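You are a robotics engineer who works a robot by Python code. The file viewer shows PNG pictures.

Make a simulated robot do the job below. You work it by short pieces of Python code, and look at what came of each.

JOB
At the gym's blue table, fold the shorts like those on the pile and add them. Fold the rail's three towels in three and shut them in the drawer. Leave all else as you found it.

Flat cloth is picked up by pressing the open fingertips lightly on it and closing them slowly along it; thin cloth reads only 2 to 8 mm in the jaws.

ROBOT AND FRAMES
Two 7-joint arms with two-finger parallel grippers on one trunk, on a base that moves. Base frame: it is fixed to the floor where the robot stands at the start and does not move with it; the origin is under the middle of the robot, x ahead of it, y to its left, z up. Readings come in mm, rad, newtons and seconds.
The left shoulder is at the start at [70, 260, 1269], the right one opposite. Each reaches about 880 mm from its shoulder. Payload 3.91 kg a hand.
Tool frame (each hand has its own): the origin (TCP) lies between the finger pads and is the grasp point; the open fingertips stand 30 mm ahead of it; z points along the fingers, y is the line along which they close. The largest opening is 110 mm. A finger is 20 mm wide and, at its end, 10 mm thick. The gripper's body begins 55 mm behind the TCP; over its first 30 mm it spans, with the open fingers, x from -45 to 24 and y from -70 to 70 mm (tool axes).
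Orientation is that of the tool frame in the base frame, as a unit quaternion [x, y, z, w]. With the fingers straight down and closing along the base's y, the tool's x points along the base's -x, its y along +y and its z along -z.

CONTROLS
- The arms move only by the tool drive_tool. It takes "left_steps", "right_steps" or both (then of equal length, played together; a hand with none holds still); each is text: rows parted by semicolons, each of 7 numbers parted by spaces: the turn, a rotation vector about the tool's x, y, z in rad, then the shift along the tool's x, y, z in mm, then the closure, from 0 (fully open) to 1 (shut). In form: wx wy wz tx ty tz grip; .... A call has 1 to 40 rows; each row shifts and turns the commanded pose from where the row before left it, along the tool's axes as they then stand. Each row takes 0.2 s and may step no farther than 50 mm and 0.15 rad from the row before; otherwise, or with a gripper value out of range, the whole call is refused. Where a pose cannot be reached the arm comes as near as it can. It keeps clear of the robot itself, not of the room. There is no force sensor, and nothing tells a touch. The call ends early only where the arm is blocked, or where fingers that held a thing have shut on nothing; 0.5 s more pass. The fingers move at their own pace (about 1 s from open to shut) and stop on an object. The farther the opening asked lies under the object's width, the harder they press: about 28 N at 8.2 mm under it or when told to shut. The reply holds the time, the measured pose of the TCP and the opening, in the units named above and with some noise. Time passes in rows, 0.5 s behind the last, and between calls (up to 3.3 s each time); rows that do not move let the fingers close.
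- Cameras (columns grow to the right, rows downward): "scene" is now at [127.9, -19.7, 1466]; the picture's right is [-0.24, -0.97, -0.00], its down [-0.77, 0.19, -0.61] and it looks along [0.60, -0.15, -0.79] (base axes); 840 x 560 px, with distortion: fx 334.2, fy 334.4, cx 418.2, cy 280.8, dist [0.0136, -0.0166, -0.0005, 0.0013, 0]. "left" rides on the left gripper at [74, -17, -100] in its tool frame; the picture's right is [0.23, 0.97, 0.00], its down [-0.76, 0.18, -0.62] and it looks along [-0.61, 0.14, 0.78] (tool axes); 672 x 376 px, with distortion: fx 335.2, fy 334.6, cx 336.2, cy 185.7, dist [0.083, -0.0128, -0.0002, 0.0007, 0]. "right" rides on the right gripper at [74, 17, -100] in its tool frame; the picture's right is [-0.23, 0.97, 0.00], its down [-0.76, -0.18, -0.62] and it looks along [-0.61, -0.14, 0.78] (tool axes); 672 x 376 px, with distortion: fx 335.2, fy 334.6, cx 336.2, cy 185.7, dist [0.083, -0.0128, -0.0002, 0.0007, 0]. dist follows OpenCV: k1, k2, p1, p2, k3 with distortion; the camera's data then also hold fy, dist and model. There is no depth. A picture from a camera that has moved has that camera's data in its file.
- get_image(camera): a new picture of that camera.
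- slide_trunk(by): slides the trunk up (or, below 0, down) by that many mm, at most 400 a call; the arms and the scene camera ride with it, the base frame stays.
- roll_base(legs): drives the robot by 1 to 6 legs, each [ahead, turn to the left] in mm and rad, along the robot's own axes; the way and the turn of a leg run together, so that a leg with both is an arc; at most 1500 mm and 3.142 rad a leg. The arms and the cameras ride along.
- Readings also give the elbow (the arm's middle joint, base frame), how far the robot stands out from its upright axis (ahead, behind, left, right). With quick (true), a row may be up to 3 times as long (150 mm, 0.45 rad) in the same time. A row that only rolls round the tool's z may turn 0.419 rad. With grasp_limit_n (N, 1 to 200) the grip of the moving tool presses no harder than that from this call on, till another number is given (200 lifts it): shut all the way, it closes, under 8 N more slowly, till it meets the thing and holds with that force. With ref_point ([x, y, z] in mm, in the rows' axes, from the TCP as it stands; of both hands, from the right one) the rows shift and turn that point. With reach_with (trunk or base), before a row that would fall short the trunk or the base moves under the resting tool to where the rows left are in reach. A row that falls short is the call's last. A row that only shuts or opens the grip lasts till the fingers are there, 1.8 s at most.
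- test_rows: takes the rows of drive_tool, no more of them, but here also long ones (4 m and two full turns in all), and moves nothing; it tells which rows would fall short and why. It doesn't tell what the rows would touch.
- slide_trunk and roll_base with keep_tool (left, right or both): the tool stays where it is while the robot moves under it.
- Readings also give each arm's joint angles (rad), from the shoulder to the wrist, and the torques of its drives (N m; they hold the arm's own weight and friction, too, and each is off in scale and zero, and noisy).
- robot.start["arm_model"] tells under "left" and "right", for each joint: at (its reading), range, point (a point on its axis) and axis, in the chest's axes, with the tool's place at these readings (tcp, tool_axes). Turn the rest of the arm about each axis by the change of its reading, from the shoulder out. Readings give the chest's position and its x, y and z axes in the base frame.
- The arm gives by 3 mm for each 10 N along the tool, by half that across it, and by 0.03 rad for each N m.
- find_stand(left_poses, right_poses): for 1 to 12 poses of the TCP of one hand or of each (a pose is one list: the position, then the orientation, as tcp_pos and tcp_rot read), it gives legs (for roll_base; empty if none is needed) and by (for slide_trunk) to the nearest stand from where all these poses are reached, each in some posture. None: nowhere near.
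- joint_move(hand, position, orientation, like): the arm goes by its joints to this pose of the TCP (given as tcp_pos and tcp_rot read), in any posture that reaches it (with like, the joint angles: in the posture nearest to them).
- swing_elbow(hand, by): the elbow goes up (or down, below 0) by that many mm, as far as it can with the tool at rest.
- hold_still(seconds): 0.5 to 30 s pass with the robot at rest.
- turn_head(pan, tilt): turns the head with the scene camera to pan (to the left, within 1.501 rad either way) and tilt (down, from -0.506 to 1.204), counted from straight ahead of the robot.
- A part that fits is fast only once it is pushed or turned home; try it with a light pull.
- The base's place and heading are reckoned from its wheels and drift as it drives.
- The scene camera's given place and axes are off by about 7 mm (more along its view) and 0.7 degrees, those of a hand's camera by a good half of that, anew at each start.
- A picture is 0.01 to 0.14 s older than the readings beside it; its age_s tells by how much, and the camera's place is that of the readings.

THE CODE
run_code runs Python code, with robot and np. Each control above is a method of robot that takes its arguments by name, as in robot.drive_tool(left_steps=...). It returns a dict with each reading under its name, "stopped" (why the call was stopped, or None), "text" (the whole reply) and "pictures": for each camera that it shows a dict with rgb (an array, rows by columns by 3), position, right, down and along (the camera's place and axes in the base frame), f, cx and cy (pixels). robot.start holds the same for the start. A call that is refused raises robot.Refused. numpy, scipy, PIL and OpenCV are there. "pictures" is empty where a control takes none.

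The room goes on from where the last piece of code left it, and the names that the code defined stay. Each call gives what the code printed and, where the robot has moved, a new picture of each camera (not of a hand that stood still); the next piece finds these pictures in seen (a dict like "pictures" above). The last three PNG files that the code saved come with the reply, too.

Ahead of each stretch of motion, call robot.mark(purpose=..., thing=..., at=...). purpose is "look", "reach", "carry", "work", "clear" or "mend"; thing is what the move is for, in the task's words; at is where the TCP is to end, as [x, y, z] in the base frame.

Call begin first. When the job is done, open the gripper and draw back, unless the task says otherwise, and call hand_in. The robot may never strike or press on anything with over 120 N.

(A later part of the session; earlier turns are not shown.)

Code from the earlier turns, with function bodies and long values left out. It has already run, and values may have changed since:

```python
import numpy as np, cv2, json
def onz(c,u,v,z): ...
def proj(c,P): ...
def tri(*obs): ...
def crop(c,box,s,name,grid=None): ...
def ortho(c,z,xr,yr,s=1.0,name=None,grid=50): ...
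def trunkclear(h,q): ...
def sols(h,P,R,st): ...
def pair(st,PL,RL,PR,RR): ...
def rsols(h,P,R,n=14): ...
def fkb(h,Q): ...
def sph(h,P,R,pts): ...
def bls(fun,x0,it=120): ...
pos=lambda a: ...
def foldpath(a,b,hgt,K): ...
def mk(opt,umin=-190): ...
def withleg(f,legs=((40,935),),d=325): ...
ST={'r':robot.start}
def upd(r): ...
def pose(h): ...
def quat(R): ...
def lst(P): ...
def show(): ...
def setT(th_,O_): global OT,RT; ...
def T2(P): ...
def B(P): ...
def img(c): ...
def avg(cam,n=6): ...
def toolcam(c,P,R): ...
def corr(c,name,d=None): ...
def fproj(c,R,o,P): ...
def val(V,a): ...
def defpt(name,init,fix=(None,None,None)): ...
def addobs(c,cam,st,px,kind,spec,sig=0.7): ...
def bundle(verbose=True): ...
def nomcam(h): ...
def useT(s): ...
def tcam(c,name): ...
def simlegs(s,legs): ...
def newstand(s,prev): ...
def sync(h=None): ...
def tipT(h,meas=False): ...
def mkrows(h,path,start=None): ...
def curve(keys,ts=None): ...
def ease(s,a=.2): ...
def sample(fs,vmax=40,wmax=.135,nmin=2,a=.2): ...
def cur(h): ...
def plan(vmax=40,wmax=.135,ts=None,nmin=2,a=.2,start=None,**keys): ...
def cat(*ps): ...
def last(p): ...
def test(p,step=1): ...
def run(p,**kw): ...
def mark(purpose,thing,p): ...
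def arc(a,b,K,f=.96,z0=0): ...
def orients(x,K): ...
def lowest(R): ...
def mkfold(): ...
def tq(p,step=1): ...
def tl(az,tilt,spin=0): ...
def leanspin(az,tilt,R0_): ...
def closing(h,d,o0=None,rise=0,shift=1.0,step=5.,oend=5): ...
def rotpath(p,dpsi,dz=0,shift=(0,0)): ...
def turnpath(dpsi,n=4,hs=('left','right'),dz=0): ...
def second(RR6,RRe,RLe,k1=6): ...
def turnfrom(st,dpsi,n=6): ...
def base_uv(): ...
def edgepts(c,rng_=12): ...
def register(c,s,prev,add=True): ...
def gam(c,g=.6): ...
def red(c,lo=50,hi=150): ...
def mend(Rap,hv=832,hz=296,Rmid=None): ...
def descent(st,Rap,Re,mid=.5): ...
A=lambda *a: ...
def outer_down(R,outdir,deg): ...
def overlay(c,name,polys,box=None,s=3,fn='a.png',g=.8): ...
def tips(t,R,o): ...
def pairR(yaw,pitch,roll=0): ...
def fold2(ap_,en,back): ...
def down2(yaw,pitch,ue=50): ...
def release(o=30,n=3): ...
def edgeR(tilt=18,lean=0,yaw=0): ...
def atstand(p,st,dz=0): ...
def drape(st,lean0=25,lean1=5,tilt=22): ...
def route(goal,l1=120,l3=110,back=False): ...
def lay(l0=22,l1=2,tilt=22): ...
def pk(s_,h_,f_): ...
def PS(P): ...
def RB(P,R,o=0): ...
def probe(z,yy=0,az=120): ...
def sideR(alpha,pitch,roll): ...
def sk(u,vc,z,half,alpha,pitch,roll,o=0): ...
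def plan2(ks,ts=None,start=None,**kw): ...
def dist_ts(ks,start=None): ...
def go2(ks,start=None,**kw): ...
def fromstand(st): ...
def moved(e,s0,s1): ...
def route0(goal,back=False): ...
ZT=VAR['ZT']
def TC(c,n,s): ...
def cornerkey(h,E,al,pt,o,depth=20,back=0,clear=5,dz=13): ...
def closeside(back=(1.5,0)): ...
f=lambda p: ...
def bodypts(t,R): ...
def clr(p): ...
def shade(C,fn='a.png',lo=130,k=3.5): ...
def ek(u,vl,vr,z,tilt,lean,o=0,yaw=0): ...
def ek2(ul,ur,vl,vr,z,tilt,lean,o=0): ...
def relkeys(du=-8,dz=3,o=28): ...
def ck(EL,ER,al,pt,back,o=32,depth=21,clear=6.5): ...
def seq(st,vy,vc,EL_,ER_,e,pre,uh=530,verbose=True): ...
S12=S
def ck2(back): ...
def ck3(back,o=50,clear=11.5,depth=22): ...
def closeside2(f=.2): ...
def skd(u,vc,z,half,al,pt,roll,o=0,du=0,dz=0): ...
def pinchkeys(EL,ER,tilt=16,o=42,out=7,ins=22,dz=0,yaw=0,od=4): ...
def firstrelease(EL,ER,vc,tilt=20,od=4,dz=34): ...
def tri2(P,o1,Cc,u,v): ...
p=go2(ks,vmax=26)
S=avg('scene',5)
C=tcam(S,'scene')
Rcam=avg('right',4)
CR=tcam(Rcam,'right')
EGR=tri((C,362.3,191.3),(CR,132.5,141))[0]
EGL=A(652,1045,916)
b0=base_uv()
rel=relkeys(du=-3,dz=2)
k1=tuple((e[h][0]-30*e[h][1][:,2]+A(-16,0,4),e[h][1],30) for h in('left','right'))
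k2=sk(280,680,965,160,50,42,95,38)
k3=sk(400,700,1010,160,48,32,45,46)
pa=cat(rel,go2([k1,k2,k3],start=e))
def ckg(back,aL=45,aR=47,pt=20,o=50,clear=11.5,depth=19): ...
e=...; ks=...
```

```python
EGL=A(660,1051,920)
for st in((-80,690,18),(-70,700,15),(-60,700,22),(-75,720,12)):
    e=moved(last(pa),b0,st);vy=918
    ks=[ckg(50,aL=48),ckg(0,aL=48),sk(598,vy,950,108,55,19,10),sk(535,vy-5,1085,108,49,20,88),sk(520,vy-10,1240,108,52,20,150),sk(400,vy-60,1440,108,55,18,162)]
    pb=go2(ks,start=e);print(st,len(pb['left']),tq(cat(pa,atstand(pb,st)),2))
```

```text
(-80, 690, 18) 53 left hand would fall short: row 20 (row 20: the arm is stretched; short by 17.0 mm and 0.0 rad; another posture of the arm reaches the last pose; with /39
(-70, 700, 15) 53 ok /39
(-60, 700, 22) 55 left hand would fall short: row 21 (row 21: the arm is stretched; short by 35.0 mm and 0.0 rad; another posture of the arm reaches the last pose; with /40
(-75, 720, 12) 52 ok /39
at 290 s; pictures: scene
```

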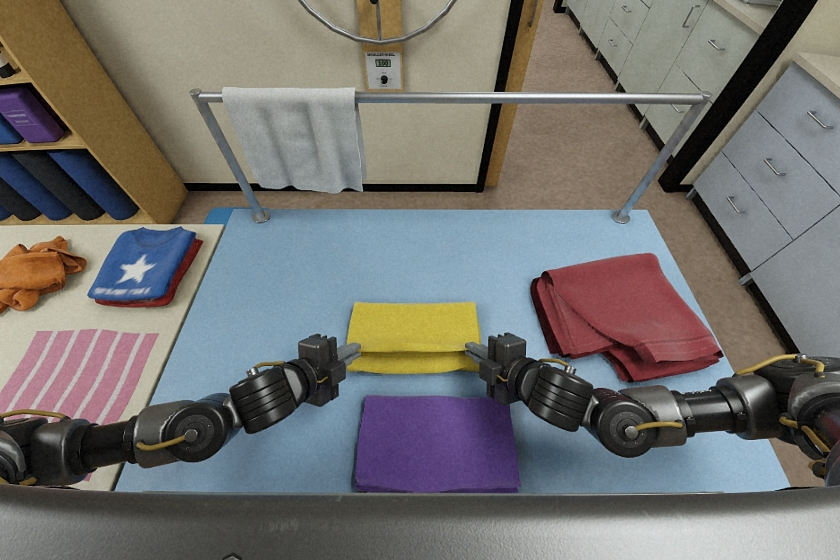

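```python
mark('clear','yellow towel',pa);run(pa)
S=avg('scene',5);C=tcam(S,'scene');ortho(C,ZT+22,(-10,480),(400,920),2,'a.png')
```

```text
left tip [ 398.9  858.  1009.3] err [-1.1 -2.  -0.7] rot err 0.008 open 44.3 q [1.03, 1.12, -1.36, 2.16, -0.39, -0.32, -1.0] elbow [ 104.4 1242.5 1197. ]
right tip [ 400.   540.1 1009.7] err [ 0.   0.1 -0.3] rot err 0.006 open 44.5 q [1.48, 0.85, -1.99, 2.17, -0.08, -0.53, -0.86] elbow [ 198.2  126.9 1250. ]
rows 25 t 295.5 chest z 1288.4
at 296 s; pictures: scene, right, left, a.png
```

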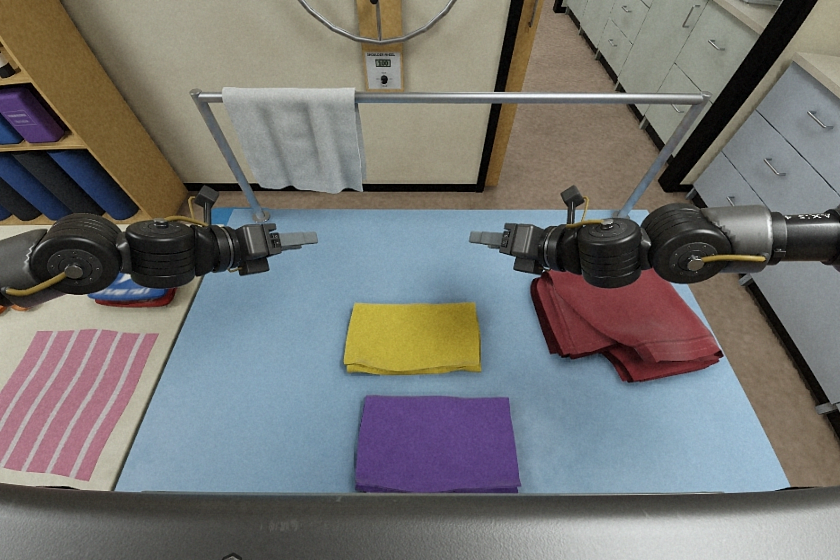

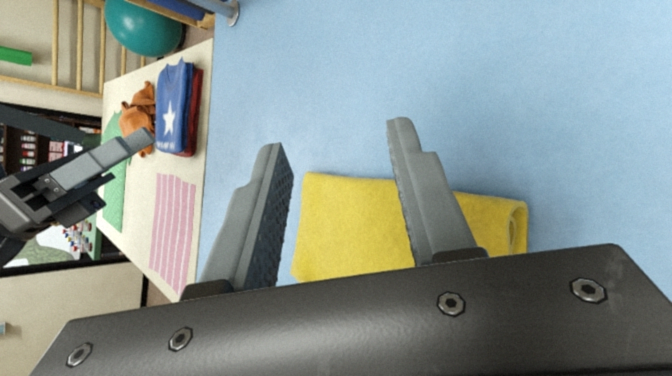

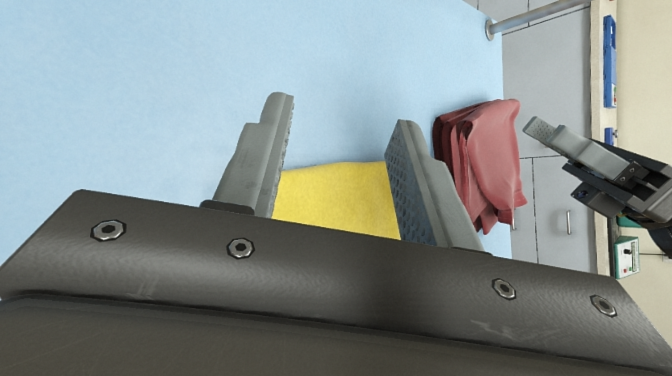

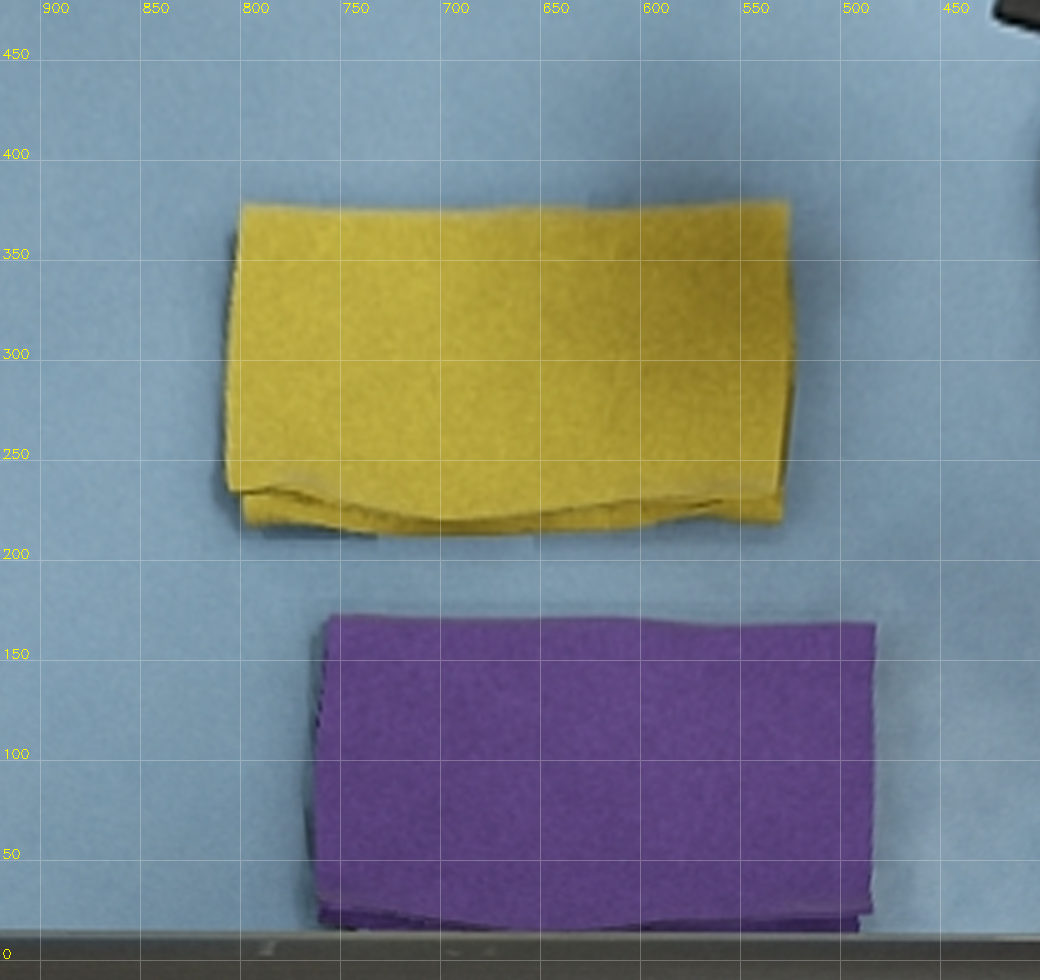

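```python
C12b=C;S12b=S
legs=route(A(-78,730,9),l1=35,l3=35)
robot.mark(purpose='reach',thing='grey towel',at=lst(B(A(635,790,925))))
r=upd(robot.roll_base(legs=legs));S=avg('scene',6);register(S,'s13','s12');sync();show()
C=tcam(S,'scene');crop(gam(S,1),(270,80,480,240),5,'a.png',10)
```

```text
[[35.0, 1.328], [33.7, 0.0], [35.0, -1.1643]] [array([-110.7,  675.1,   75.7]), array([-102.4,  707.8,   75.7]), array([-78., 730.,   9.])]
reg s13 [-20.85, 599.05, -495.05] {'F': (0, 0.0), 'B': (13, 0.0), 'R': (9, 0.08), 'L': (19, -0.03)} base [-76.8 730.1   8.3]
t 302.6 base [789.2, 215.5, -0.221] chest [787.1, 214.6, 1288.7]
left tcp [1340.1  322.5 1024.6] uv [ 401.6 1027.7 1024.6] z [0.66, -0.53, -0.53] y [-0.15, -0.79, 0.59] open 44.3 q [1.03, 1.13, -1.36, 2.16, -0.39, -0.32, -1.01]
right tcp [1266.4  -26.  1024.6] uv [ 456.7  675.8 1024.6] z [0.47, 0.71, -0.53] y [0.39, -0.7, -0.6] open 44.5 q [1.49, 0.85, -2.02, 2.17, -0.06, -0.53, -0.86]
at 303 s; pictures: scene, right, left, a.png
```

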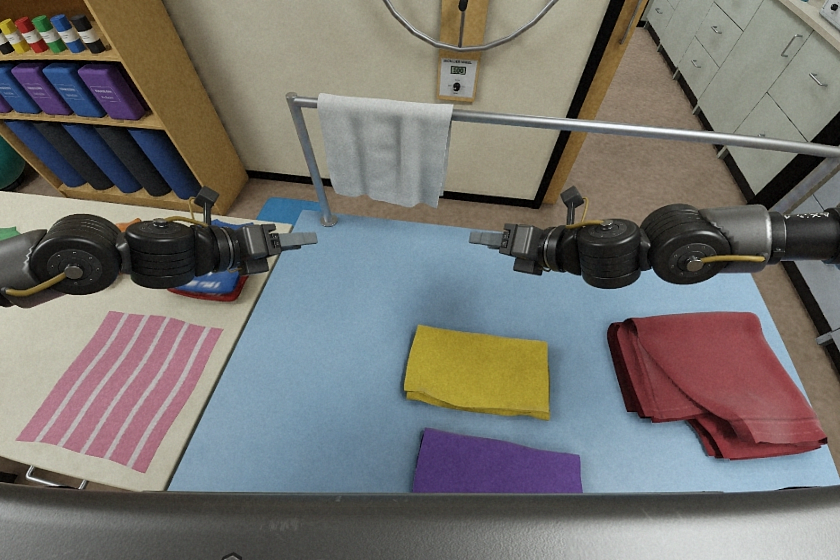

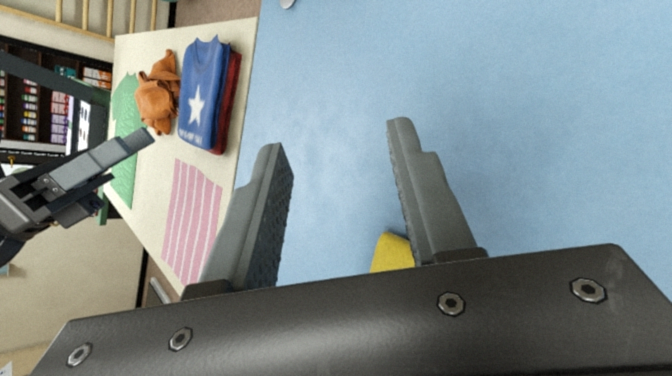

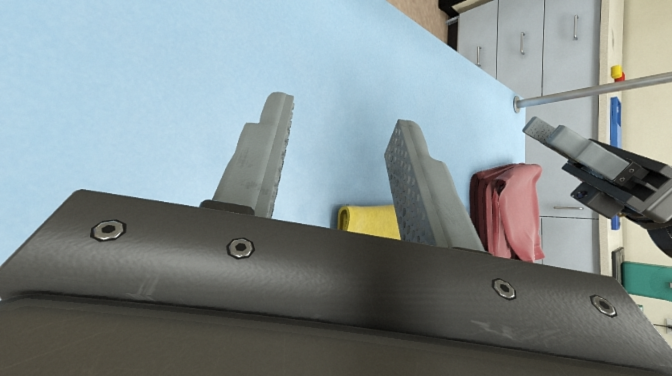

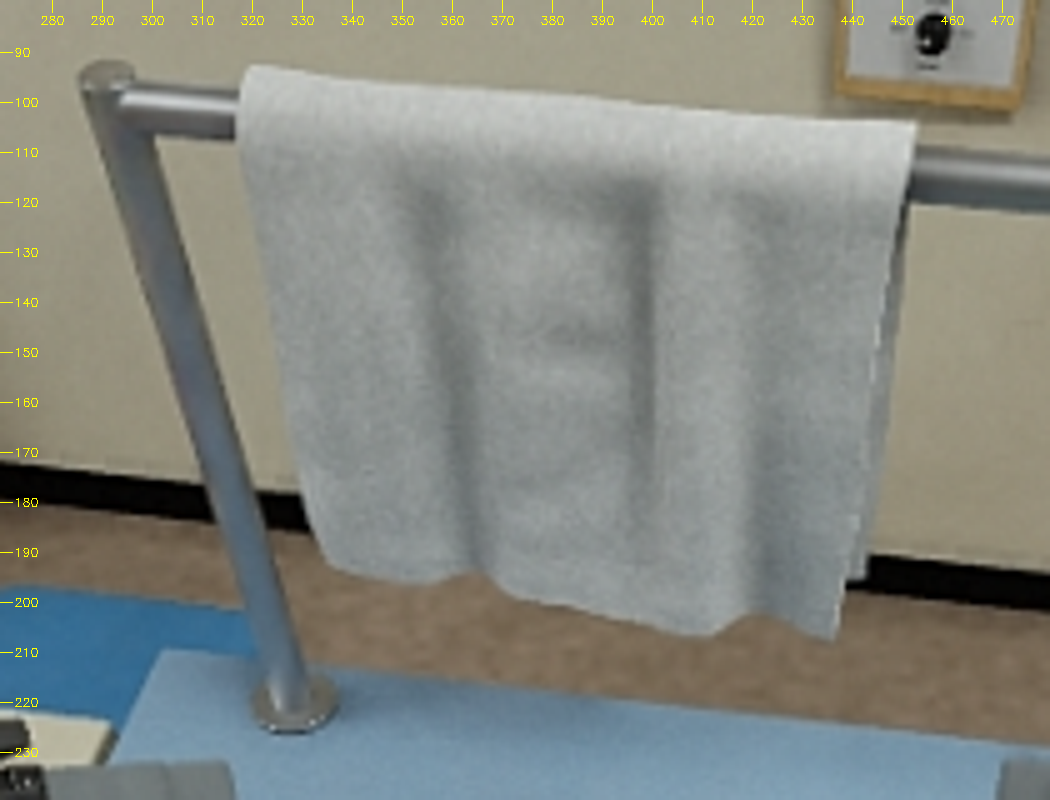

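```python
C13=C;S13=S
print(proj(C,EGR),proj(C,A(671,1094,797)),proj(C,A(661,1052,920)),proj(C,A(650,1041,917.7)))
kL=cornerkey('left',A(652,1044,918),48,20,50,depth=19,back=75,clear=11.5);kR=cornerkey('right',EGR,47,20,50,depth=19,back=50,clear=11.5)
p=go2([(kL,kR)],a=.3);print(tq(p));clr(p)
mark('reach','grey towel',p);run(p)
Lc=avg('left',3);Rcam=avg('right',3);CL=tcam(Lc,'left');CR=tcam(Rcam,'right')
print(proj(CL,A(661,1052,920)),proj(CR,EGR))
crop(Lc,(160,0,480,200),3.3,'a.png',20);crop(Rcam,(200,0,480,200),3.5,'b.png',20)
```

```text
[[437.6 207.6]] [[328.6 219. ]] [[333.1 187.9]] [[336.4 192.2]]
ok /10
left body over table min z 926.0 over pile None max u 612.0
right body over table min z 906.0 over pile None max u 620.0
left tip [ 607.  1073.4  957.3] err [-0.5  0.2  0.6] rot err 0.002 open 50.3 q [1.11, 0.74, -1.47, 1.11, -0.21, 0.53, -2.05] elbow [ 187.5 1266.7 1157. ]
right tip [617.7 780.1 937.4] err [-0.  -0.4  0.3] rot err 0.003 open 50.5 q [1.28, 0.47, -2.06, 1.5, 0.34, -0.4, -1.66] elbow [ 379.3  386.3 1176. ]
rows 10 t 305.6 chest z 1288.1
[[293.9  91. ]] [[369.2 138.5]]
at 306 s; pictures: scene, right, left, a.png, b.png
```

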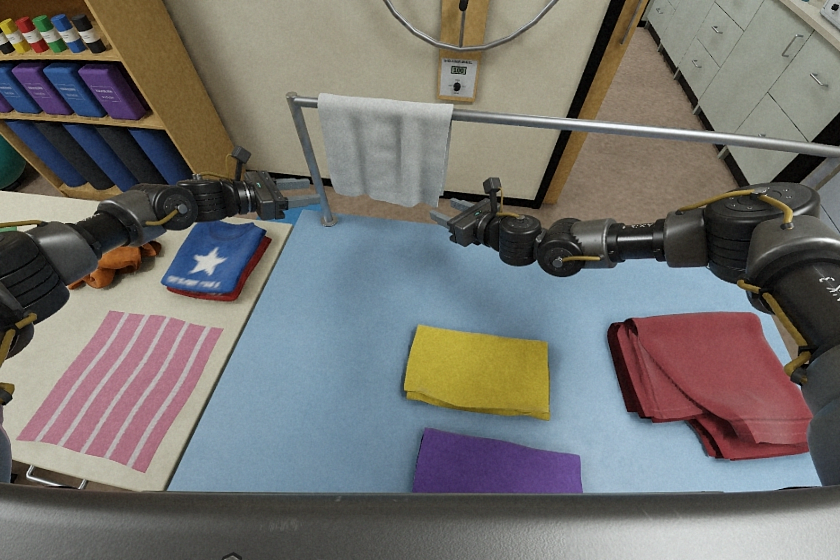

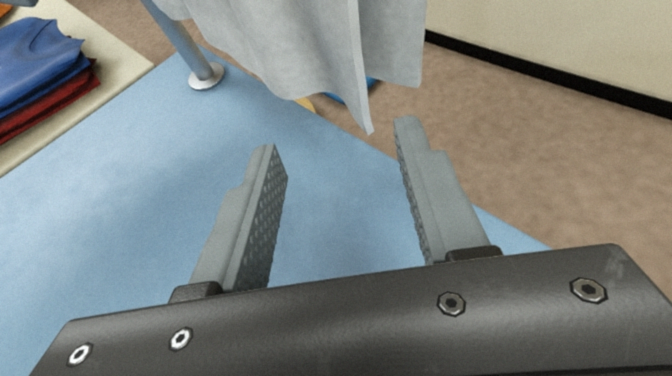

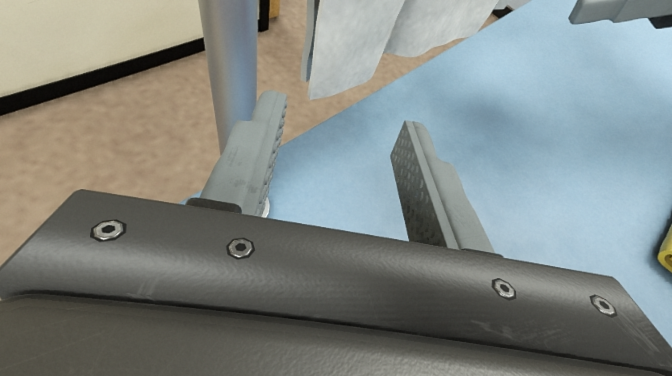

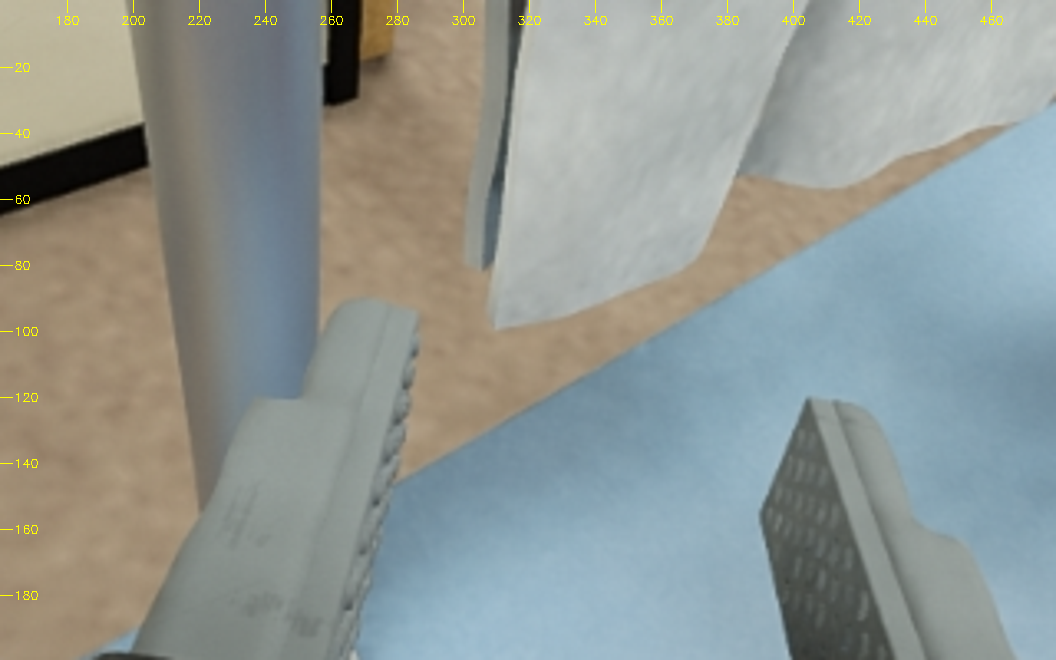

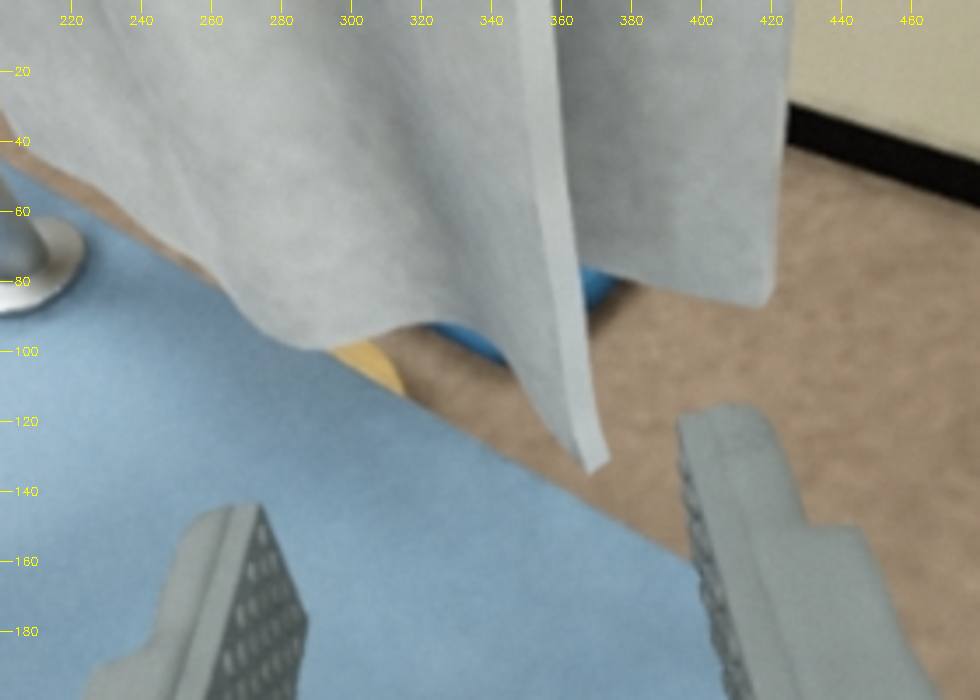

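```python
a=tri((C13,437,207.6),(CR,370.5,133));print('R',a);EGR=a[0]
for px in((335,193),(333,189),(334,191)): print('L',px,tri((C13,*px),(CL,308.5,99)))
for z in(912,916,920,924): print(z,'front',onz(CL,308.5,99,z),[onz(CL,x,y,z).round().tolist() for x,y in((335,94),(370,78),(385,53))],'back',onz(CL,304,80.5,z))
```

```text
R (array([650.4, 794.1, 904.6]), [1.1, 1.1])
L (335, 193) (array([ 653.2, 1045.5,  914.1]), [1.9, 1.9])
L (333, 189) (array([ 651.7, 1049.4,  922.8]), [1.8, 1.8])
L (334, 191) (array([ 652.4, 1047.4,  918.5]), [0.1, 0.1])
912 front [ 656.7 1042.5  912. ] [[651.0, 1024.0, 912.0], [649.0, 992.0, 912.0], [661.0, 963.0, 912.0]] back [ 670.5 1034.4  912. ]
916 front [ 654.1 1045.5  916. ] [[648.0, 1028.0, 916.0], [646.0, 997.0, 916.0], [658.0, 968.0, 916.0]] back [ 667.6 1037.7  916. ]
920 front [ 651.5 1048.6  920. ] [[646.0, 1031.0, 920.0], [644.0, 1001.0, 920.0], [656.0, 973.0, 920.0]] back [ 664.6 1040.9  920. ]
924 front [ 648.9 1051.6  924. ] [[643.0, 1035.0, 924.0], [642.0, 1005.0, 924.0], [653.0, 978.0, 924.0]] back [ 661.6 1044.1  924. ]
at 306 s; pictures: none, as the robot has not moved
```

```python
kR=cornerkey('right',EGR,47,20,48,depth=19,back=0,clear=11.5)
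p=plan(right=[kR],a=.35,vmax=12);print(tq(p))
mark('reach','grey towel',p);run(p)
Rcam=avg('right',2);CR=tcam(Rcam,'right');print(proj(CR,EGR));crop(Rcam,(200,40,480,260),3,'b.png',20)
```

```text
ok /8
right tip [653.7 816.2 917.9] err [-0.4 -0.4  0.3] rot err 0.005 open 47.5 q [1.24, 0.33, -2.02, 1.24, 0.3, -0.29, -1.6] elbow [ 383.5  437.1 1156. ]
rows 8 t 307.5 chest z 1288.1
[[375.3 196.4]]
at 308 s; pictures: scene, right, b.png
```

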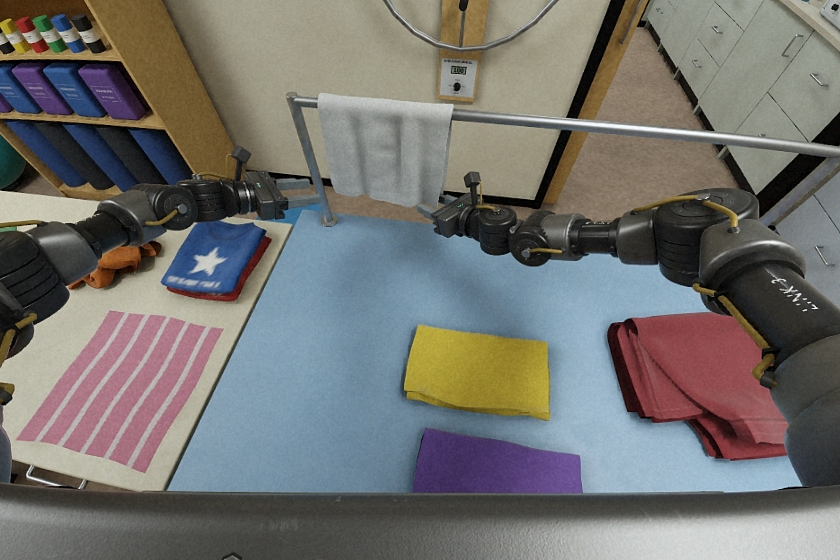

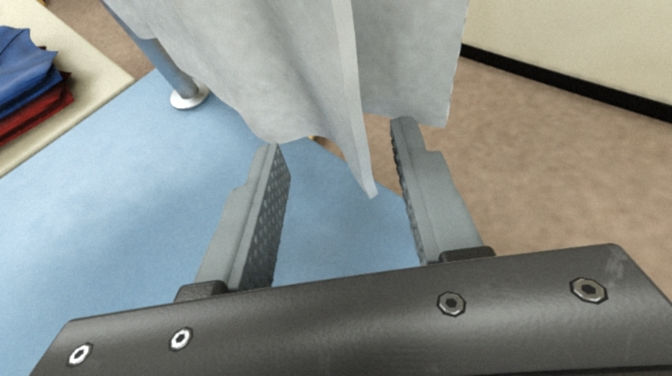

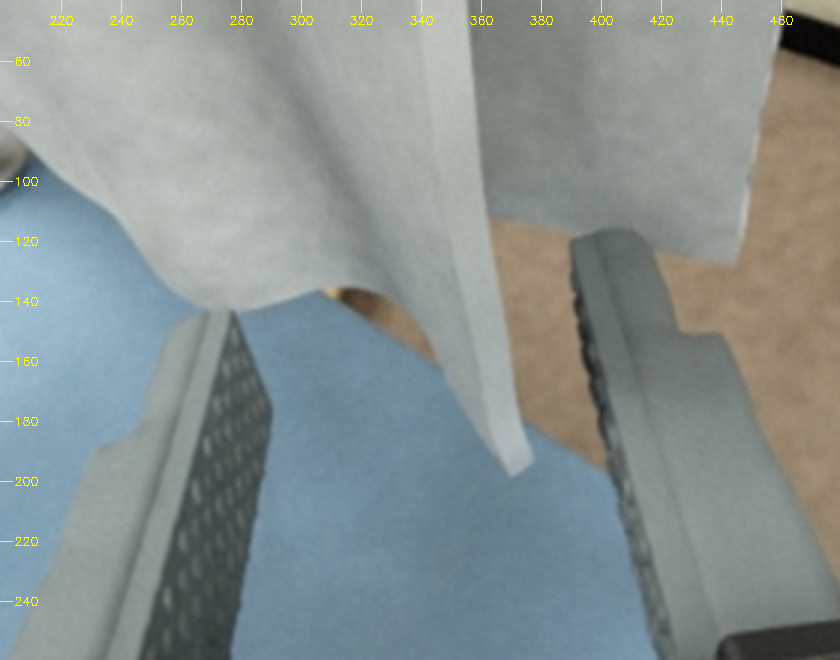

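```python
q={'right':closeside2(.22)['right'][1:]}
mark('reach','grey towel',q);run(q)
if ST['r']['right_opening']>2.2:
    p=plan(right=[(A(578,778,936),sideR(48,20,20)[1],0)],a=.35,vmax=20);print(tq(p));mark('carry','grey towel',p);run(p)
for i in range(4): img('left')
S=avg('scene',4);C=tcam(S,'scene');Lc=avg('left',3);CL=tcam(Lc,'left')
crop(Lc,(160,0,480,200),3.3,'a.png',20);crop(gam(S,1),(290,120,480,240),5.5,'b.png',10)
```

```text
right tip [661.  809.4 918.1] err [-0.2 -0.5  0.5] rot err 0.005 open 3.0 q [1.24, 0.34, -2.02, 1.22, 0.29, -0.26, -1.59] elbow [ 383.3  434.9 1157. ]
rows 7 t 309.1 chest z 1288.1
ok /7
right tip [577.5 776.6 936.9] err [-0.5 -1.4  0.9] rot err 0.006 open 2.9 q [1.21, 0.54, -1.96, 1.65, 0.33, -0.47, -1.45] elbow [ 364.2  361.3 1157. ]
rows 7 t 311.1 chest z 1288.7
at 312 s; pictures: scene, right, a.png, b.png
```

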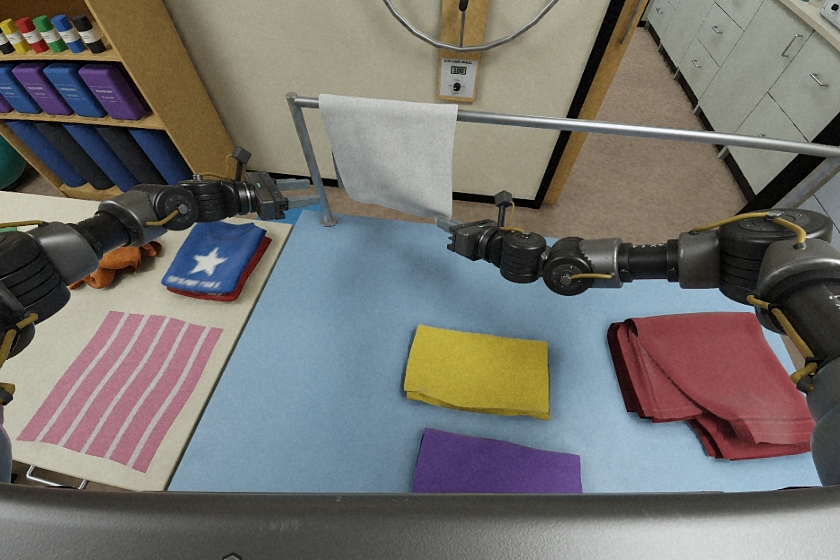

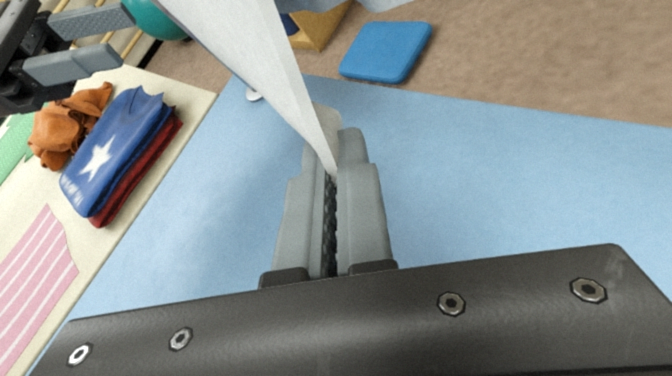

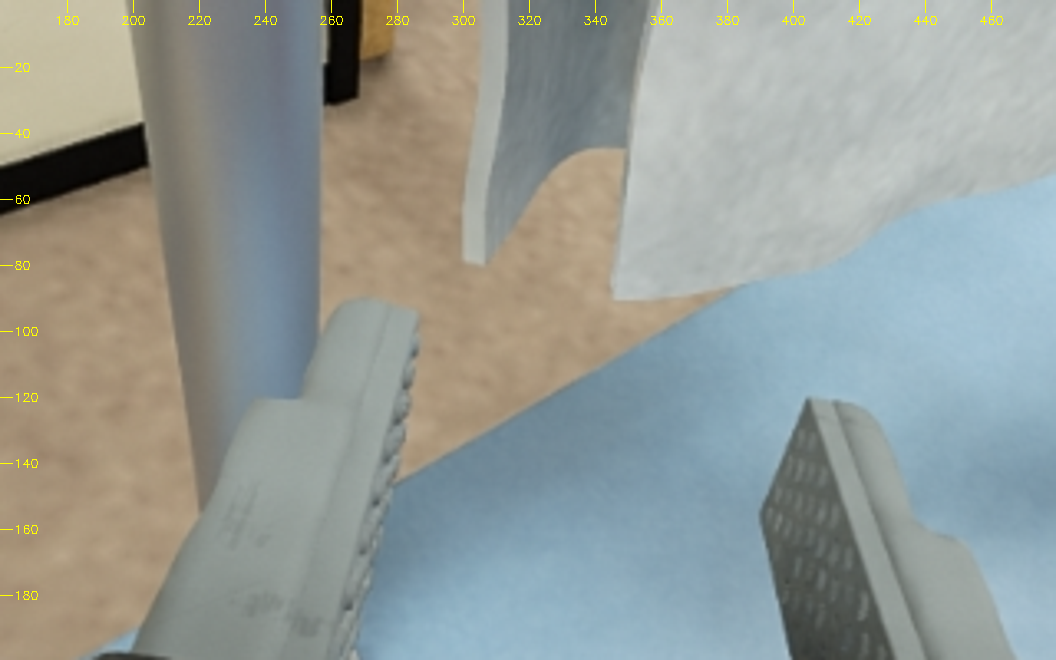

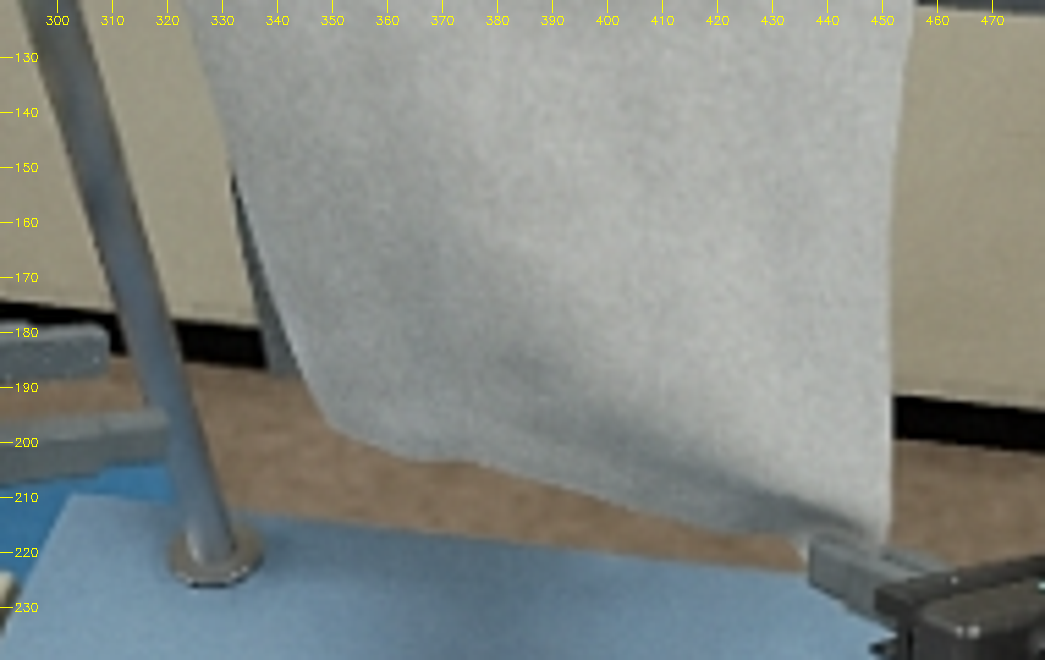

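```python
for px in((349.5,196.5),(348,193),(347,191)): print('L',px,tri((C,*px),(CL,345.5,90.5)))
print('back',tri((C,338.5,187.5),(CL,303,79.5)))
for z in(908,912,916): print(z,'front',onz(CL,345.5,90.5,z),[onz(CL,x,y,z).round().tolist() for x,y in((365,90),(385,85),(410,80),(440,62),(475,54))])
```

```text
L (349.5, 196.5) (array([ 652.8, 1011.1,  906. ]), [0.3, 0.3])
L (348, 193) (array([ 652.3, 1014.6,  912.9]), [3.1, 3.1])
L (347, 191) (array([ 651.8, 1016.8,  917. ]), [4.9, 4.9])
back (array([ 666.2, 1040.3,  918.8]), [0.2, 0.2])
908 front [ 651.9 1012.7  908. ] [[645.0, 1000.0, 908.0], [640.0, 984.0, 908.0], [634.0, 963.0, 908.0], [634.0, 925.0, 908.0], [623.0, 888.0, 908.0]]
912 front [ 649.5 1016.4  912. ] [[643.0, 1004.0, 912.0], [638.0, 988.0, 912.0], [632.0, 968.0, 912.0], [632.0, 931.0, 912.0], [621.0, 895.0, 912.0]]
916 front [ 647.  1020.1  916. ] [[640.0, 1008.0, 916.0], [636.0, 992.0, 916.0], [630.0, 972.0, 916.0], [630.0, 937.0, 916.0], [620.0, 902.0, 916.0]]
at 312 s; pictures: none, as the robot has not moved
```

```python
kL=cornerkey('left',A(644,962,904),58,20,52,depth=19,back=58,clear=11.5)
p=go2([(kL,(A(586,722,946),sideR(48,20,20)[1],0))],a=.35,vmax=16);print(tq(p));clr(p)
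mark('reach','grey towel',p);run(p)
for i in range(4): img('left')
S=avg('scene',4);C=tcam(S,'scene');Lc=avg('left',3);CL=tcam(Lc,'left')
crop(Lc,(160,0,480,200),3.3,'a.png',20);crop(gam(S,1),(300,90,510,250),5,'b.png',10)
```

```text
ok /9
left body over table min z 906.0 over pile None max u 634.0
right body over table min z 903.0 over pile None max u 587.0
left tip [613.1 983.  937. ] err [ 0.2 -1.4  0.1] rot err 0.003 open 50.3 q [1.13, 0.56, -1.54, 0.98, -0.23, 0.63, -2.11] elbow [ 230.4 1215.6 1146. ]
right tip [585.4 720.7 946.3] err [-0.6 -1.3  0.3] rot err 0.004 open 2.9 q [1.24, 0.66, -1.99, 1.7, 0.34, -0.38, -1.45] elbow [ 351.2  316.8 1173. ]
rows 9 t 314.7 chest z 1288.9
at 316 s; pictures: scene, right, left, a.png, b.png
```

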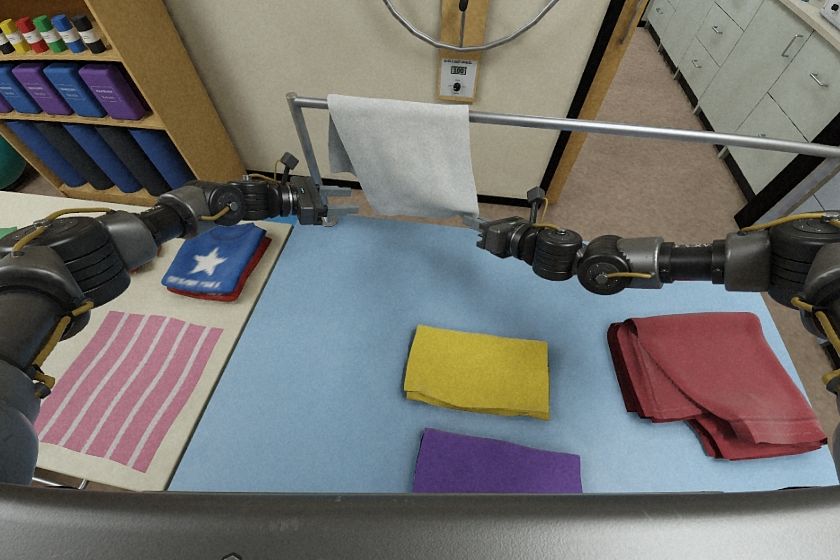

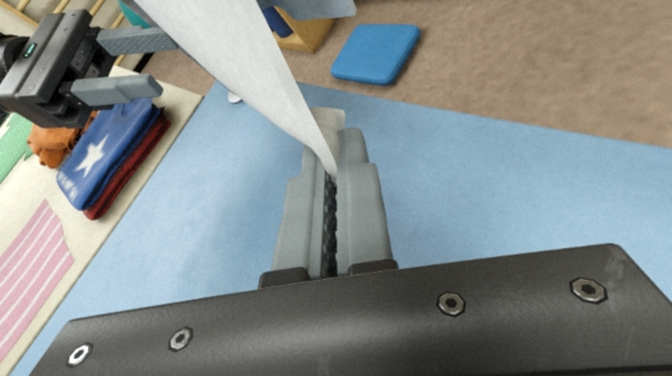

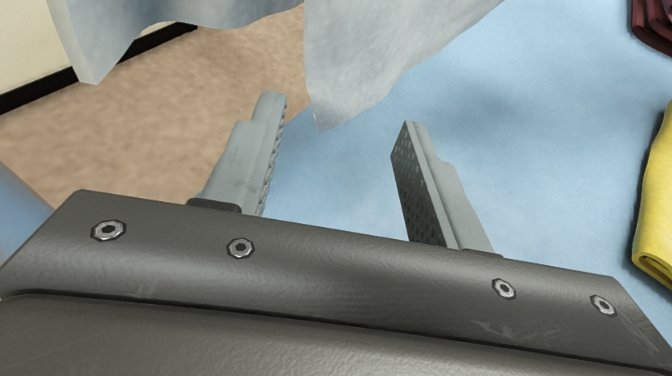

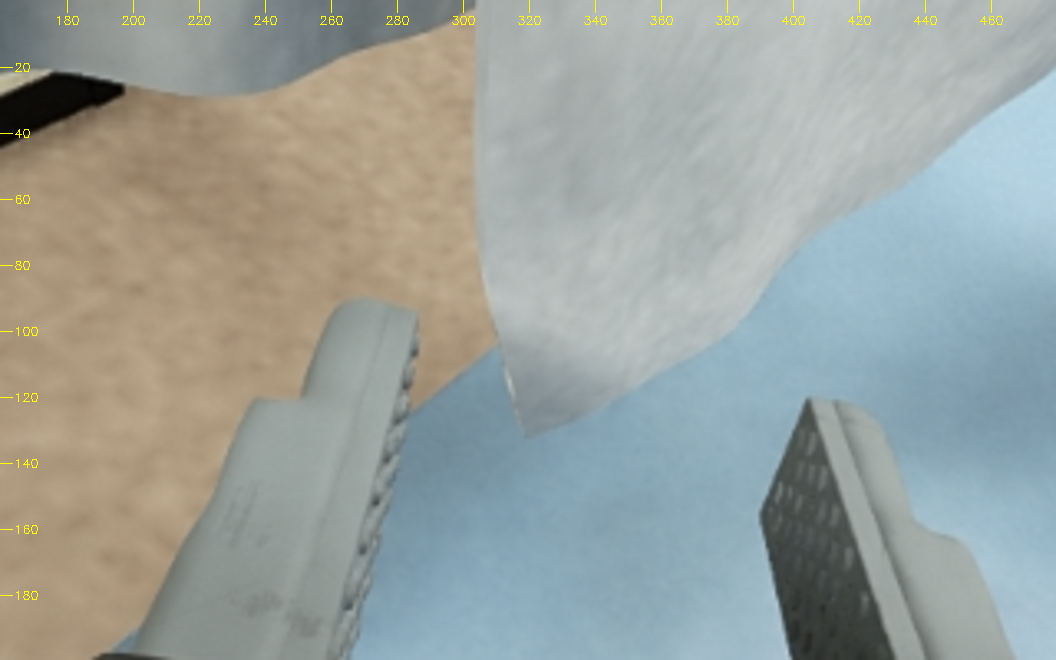

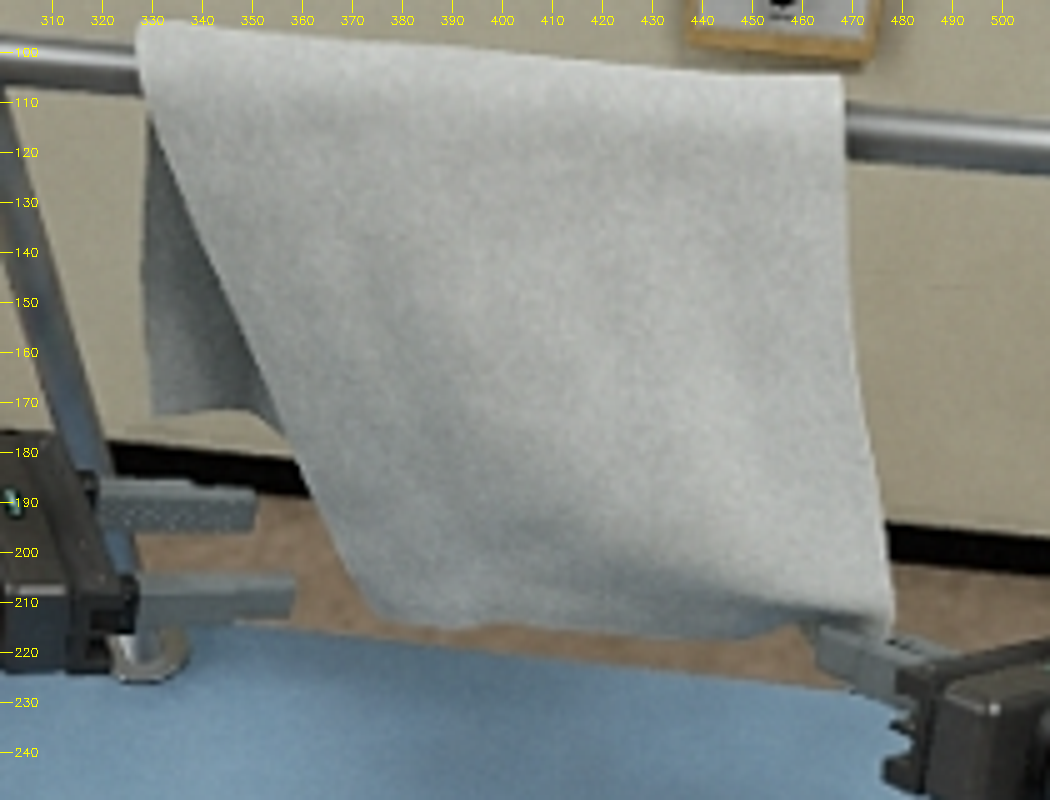

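```python
for px in((377,213),(374.5,210.5),(372,207)): print('L',px,tri((C,*px),(CL,319,132)))
for a,b in(((384,214.5),(343,122)),((392,214.7),(382,98)),((400,214),(402,75))): print(tri((C,*a),(CL,*b)))
for a,b in(((368,199),(310,103)),((363,189),(304,70))): print('side',tri((C,*a),(CL,*b)))
for z in(880,885,890): print(z,'front',onz(CL,319,132,z),[onz(CL,x,y,z+i*3).round().tolist() for i,(x,y) in enumerate(((343,122),(382,98),(402,75),(440,50)))])
```

```text
L (377, 213) (array([644.1, 943.7, 868.9]), [0.0, 0.0])
L (374.5, 210.5) (array([641.9, 949.3, 877.5]), [1.1, 1.1])
L (372, 207) (array([640. , 955.2, 887.6]), [3.2, 3.2])
(array([637.9, 924.8, 871.3]), [1.1, 1.1])
(array([625.5, 900.7, 887.2]), [0.6, 0.6])
(array([624.3, 880. , 894.9]), [0.3, 0.3])
side (array([645.2, 962.5, 910.5]), [0.8, 0.8])
side (array([646.9, 971.7, 938.1]), [1.2, 1.2])
880 front [639.9 952.2 880. ] [[634.0, 933.0, 880.0], [626.0, 897.0, 883.0], [627.0, 868.0, 886.0], [620.0, 821.0, 889.0]]
885 front [638.1 956.  885. ] [[632.0, 938.0, 885.0], [625.0, 902.0, 888.0], [626.0, 874.0, 891.0], [618.0, 829.0, 894.0]]
890 front [636.2 959.8 890. ] [[630.0, 942.0, 890.0], [623.0, 908.0, 893.0], [624.0, 881.0, 896.0], [617.0, 838.0, 899.0]]
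at 316 s; pictures: none, as the robot has not moved
```

```python
EGL=A(643.5,952,875)
f=lambda back:cornerkey('left',EGL,63,20,52,depth=19,back=back,clear=12)
p=plan(left=[f(36),f(0)],ts=[0,1,2],a=.3,vmax=12);print(tq(p));clr(p)
if tq(p).startswith('ok'):
    mark('reach','grey towel',p);run(p)
    Lc=avg('left',2);CL=tcam(Lc,'left');print(proj(CL,A(643,946,872)),proj(CL,EGL+A(0,0,13)));crop(Lc,(200,40,480,260),3,'a.png',20)
    S=avg('scene',3);crop(S,(320,150,460,250),7,'b.png',10)
```

```text
ok /12
left body over table min z 857.0 over pile None max u 669.0
left tip [639.2 928.4 888. ] err [-0.4 -0.3 -0. ] rot err 0.005 open 50.3 q [1.11, 0.24, -1.64, 0.44, -0.18, 0.92, -2.14] elbow [ 277.2 1104.  1120. ]
rows 12 t 318.4 chest z 1288.9
[[309.6 165.7]] [[306.2 153.3]]
at 318 s; pictures: scene, left, a.png, b.png
```

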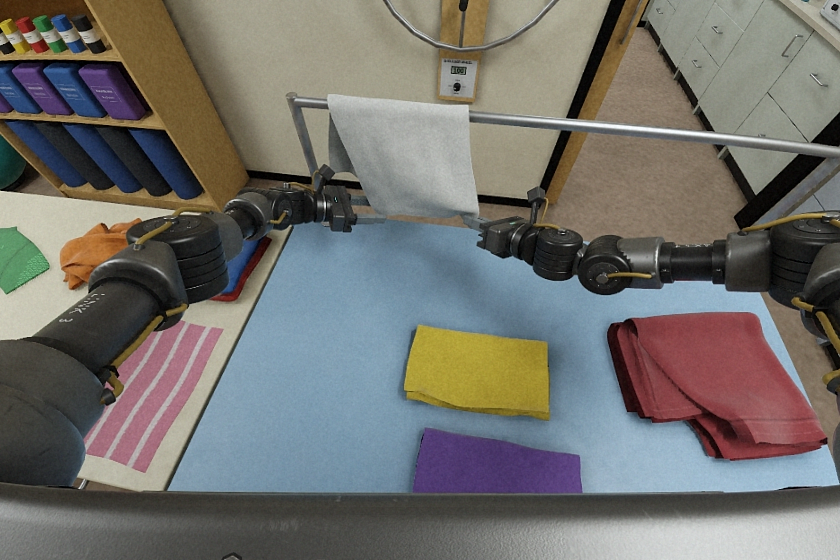

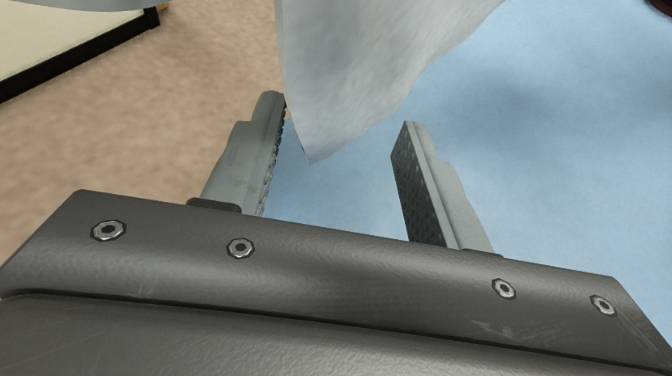

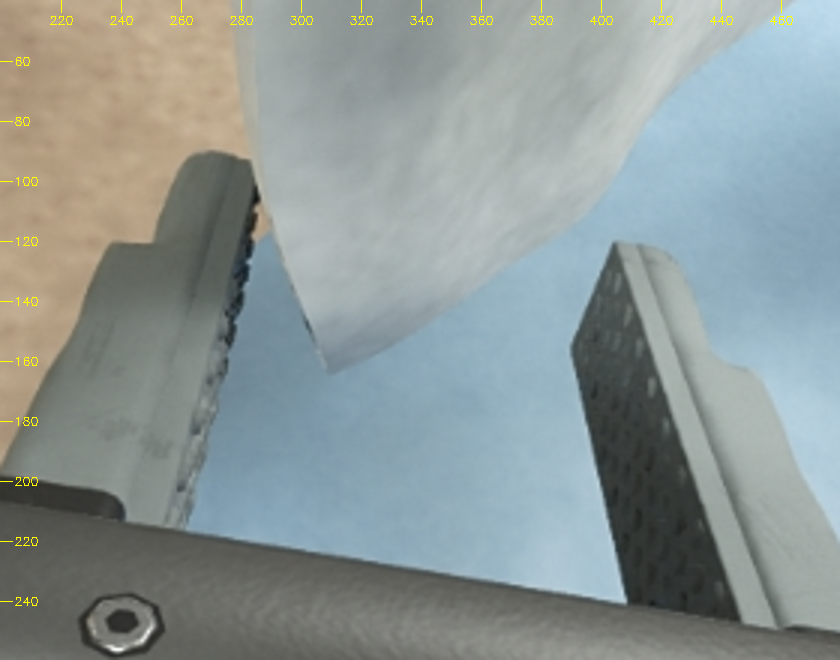

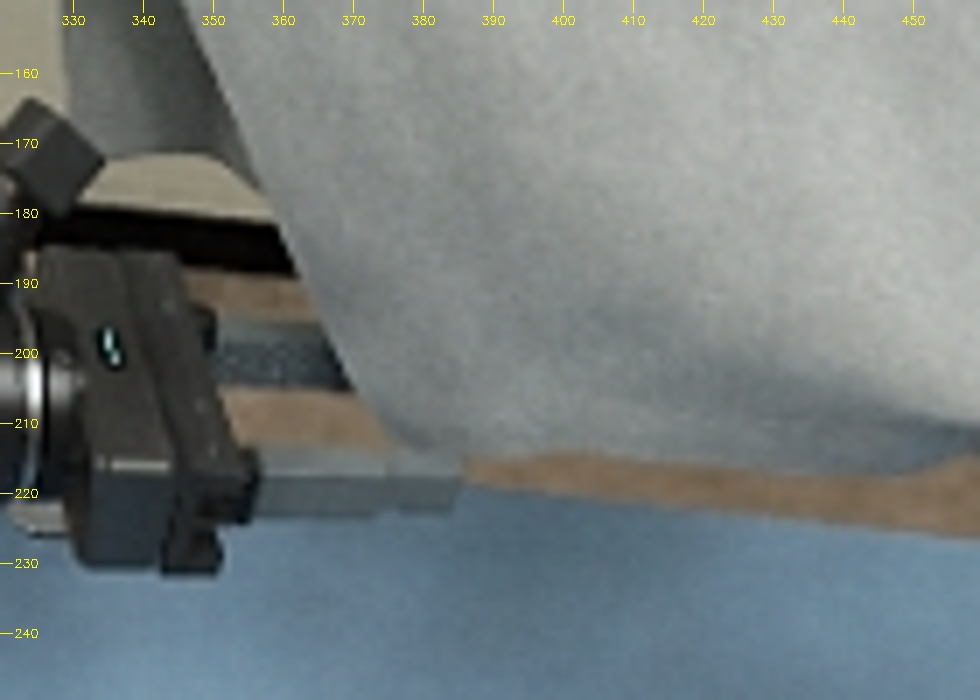

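```python
q={'left':[(t+2*R[:,2],R,o) for t,R,o in closeside2(.14)['left']]}
mark('reach','grey towel',q);run(q)
Lc=avg('left',2);crop(Lc,(200,40,480,260),3,'a.png',20)
print(np.linalg.norm(cur('left')[0]-cur('right')[0]))
```

```text
left tip [645.7 929.4 887.1] err [-0.8 -0.7 -0.2] rot err 0.002 open 3.6 q [1.1, 0.14, -1.7, 0.22, -0.1, 1.05, -2.08] elbow [ 284.2 1066.  1114. ]
rows 8 t 320.5 chest z 1288.9
224.51089519257545
at 321 s; pictures: scene, left, a.png
```

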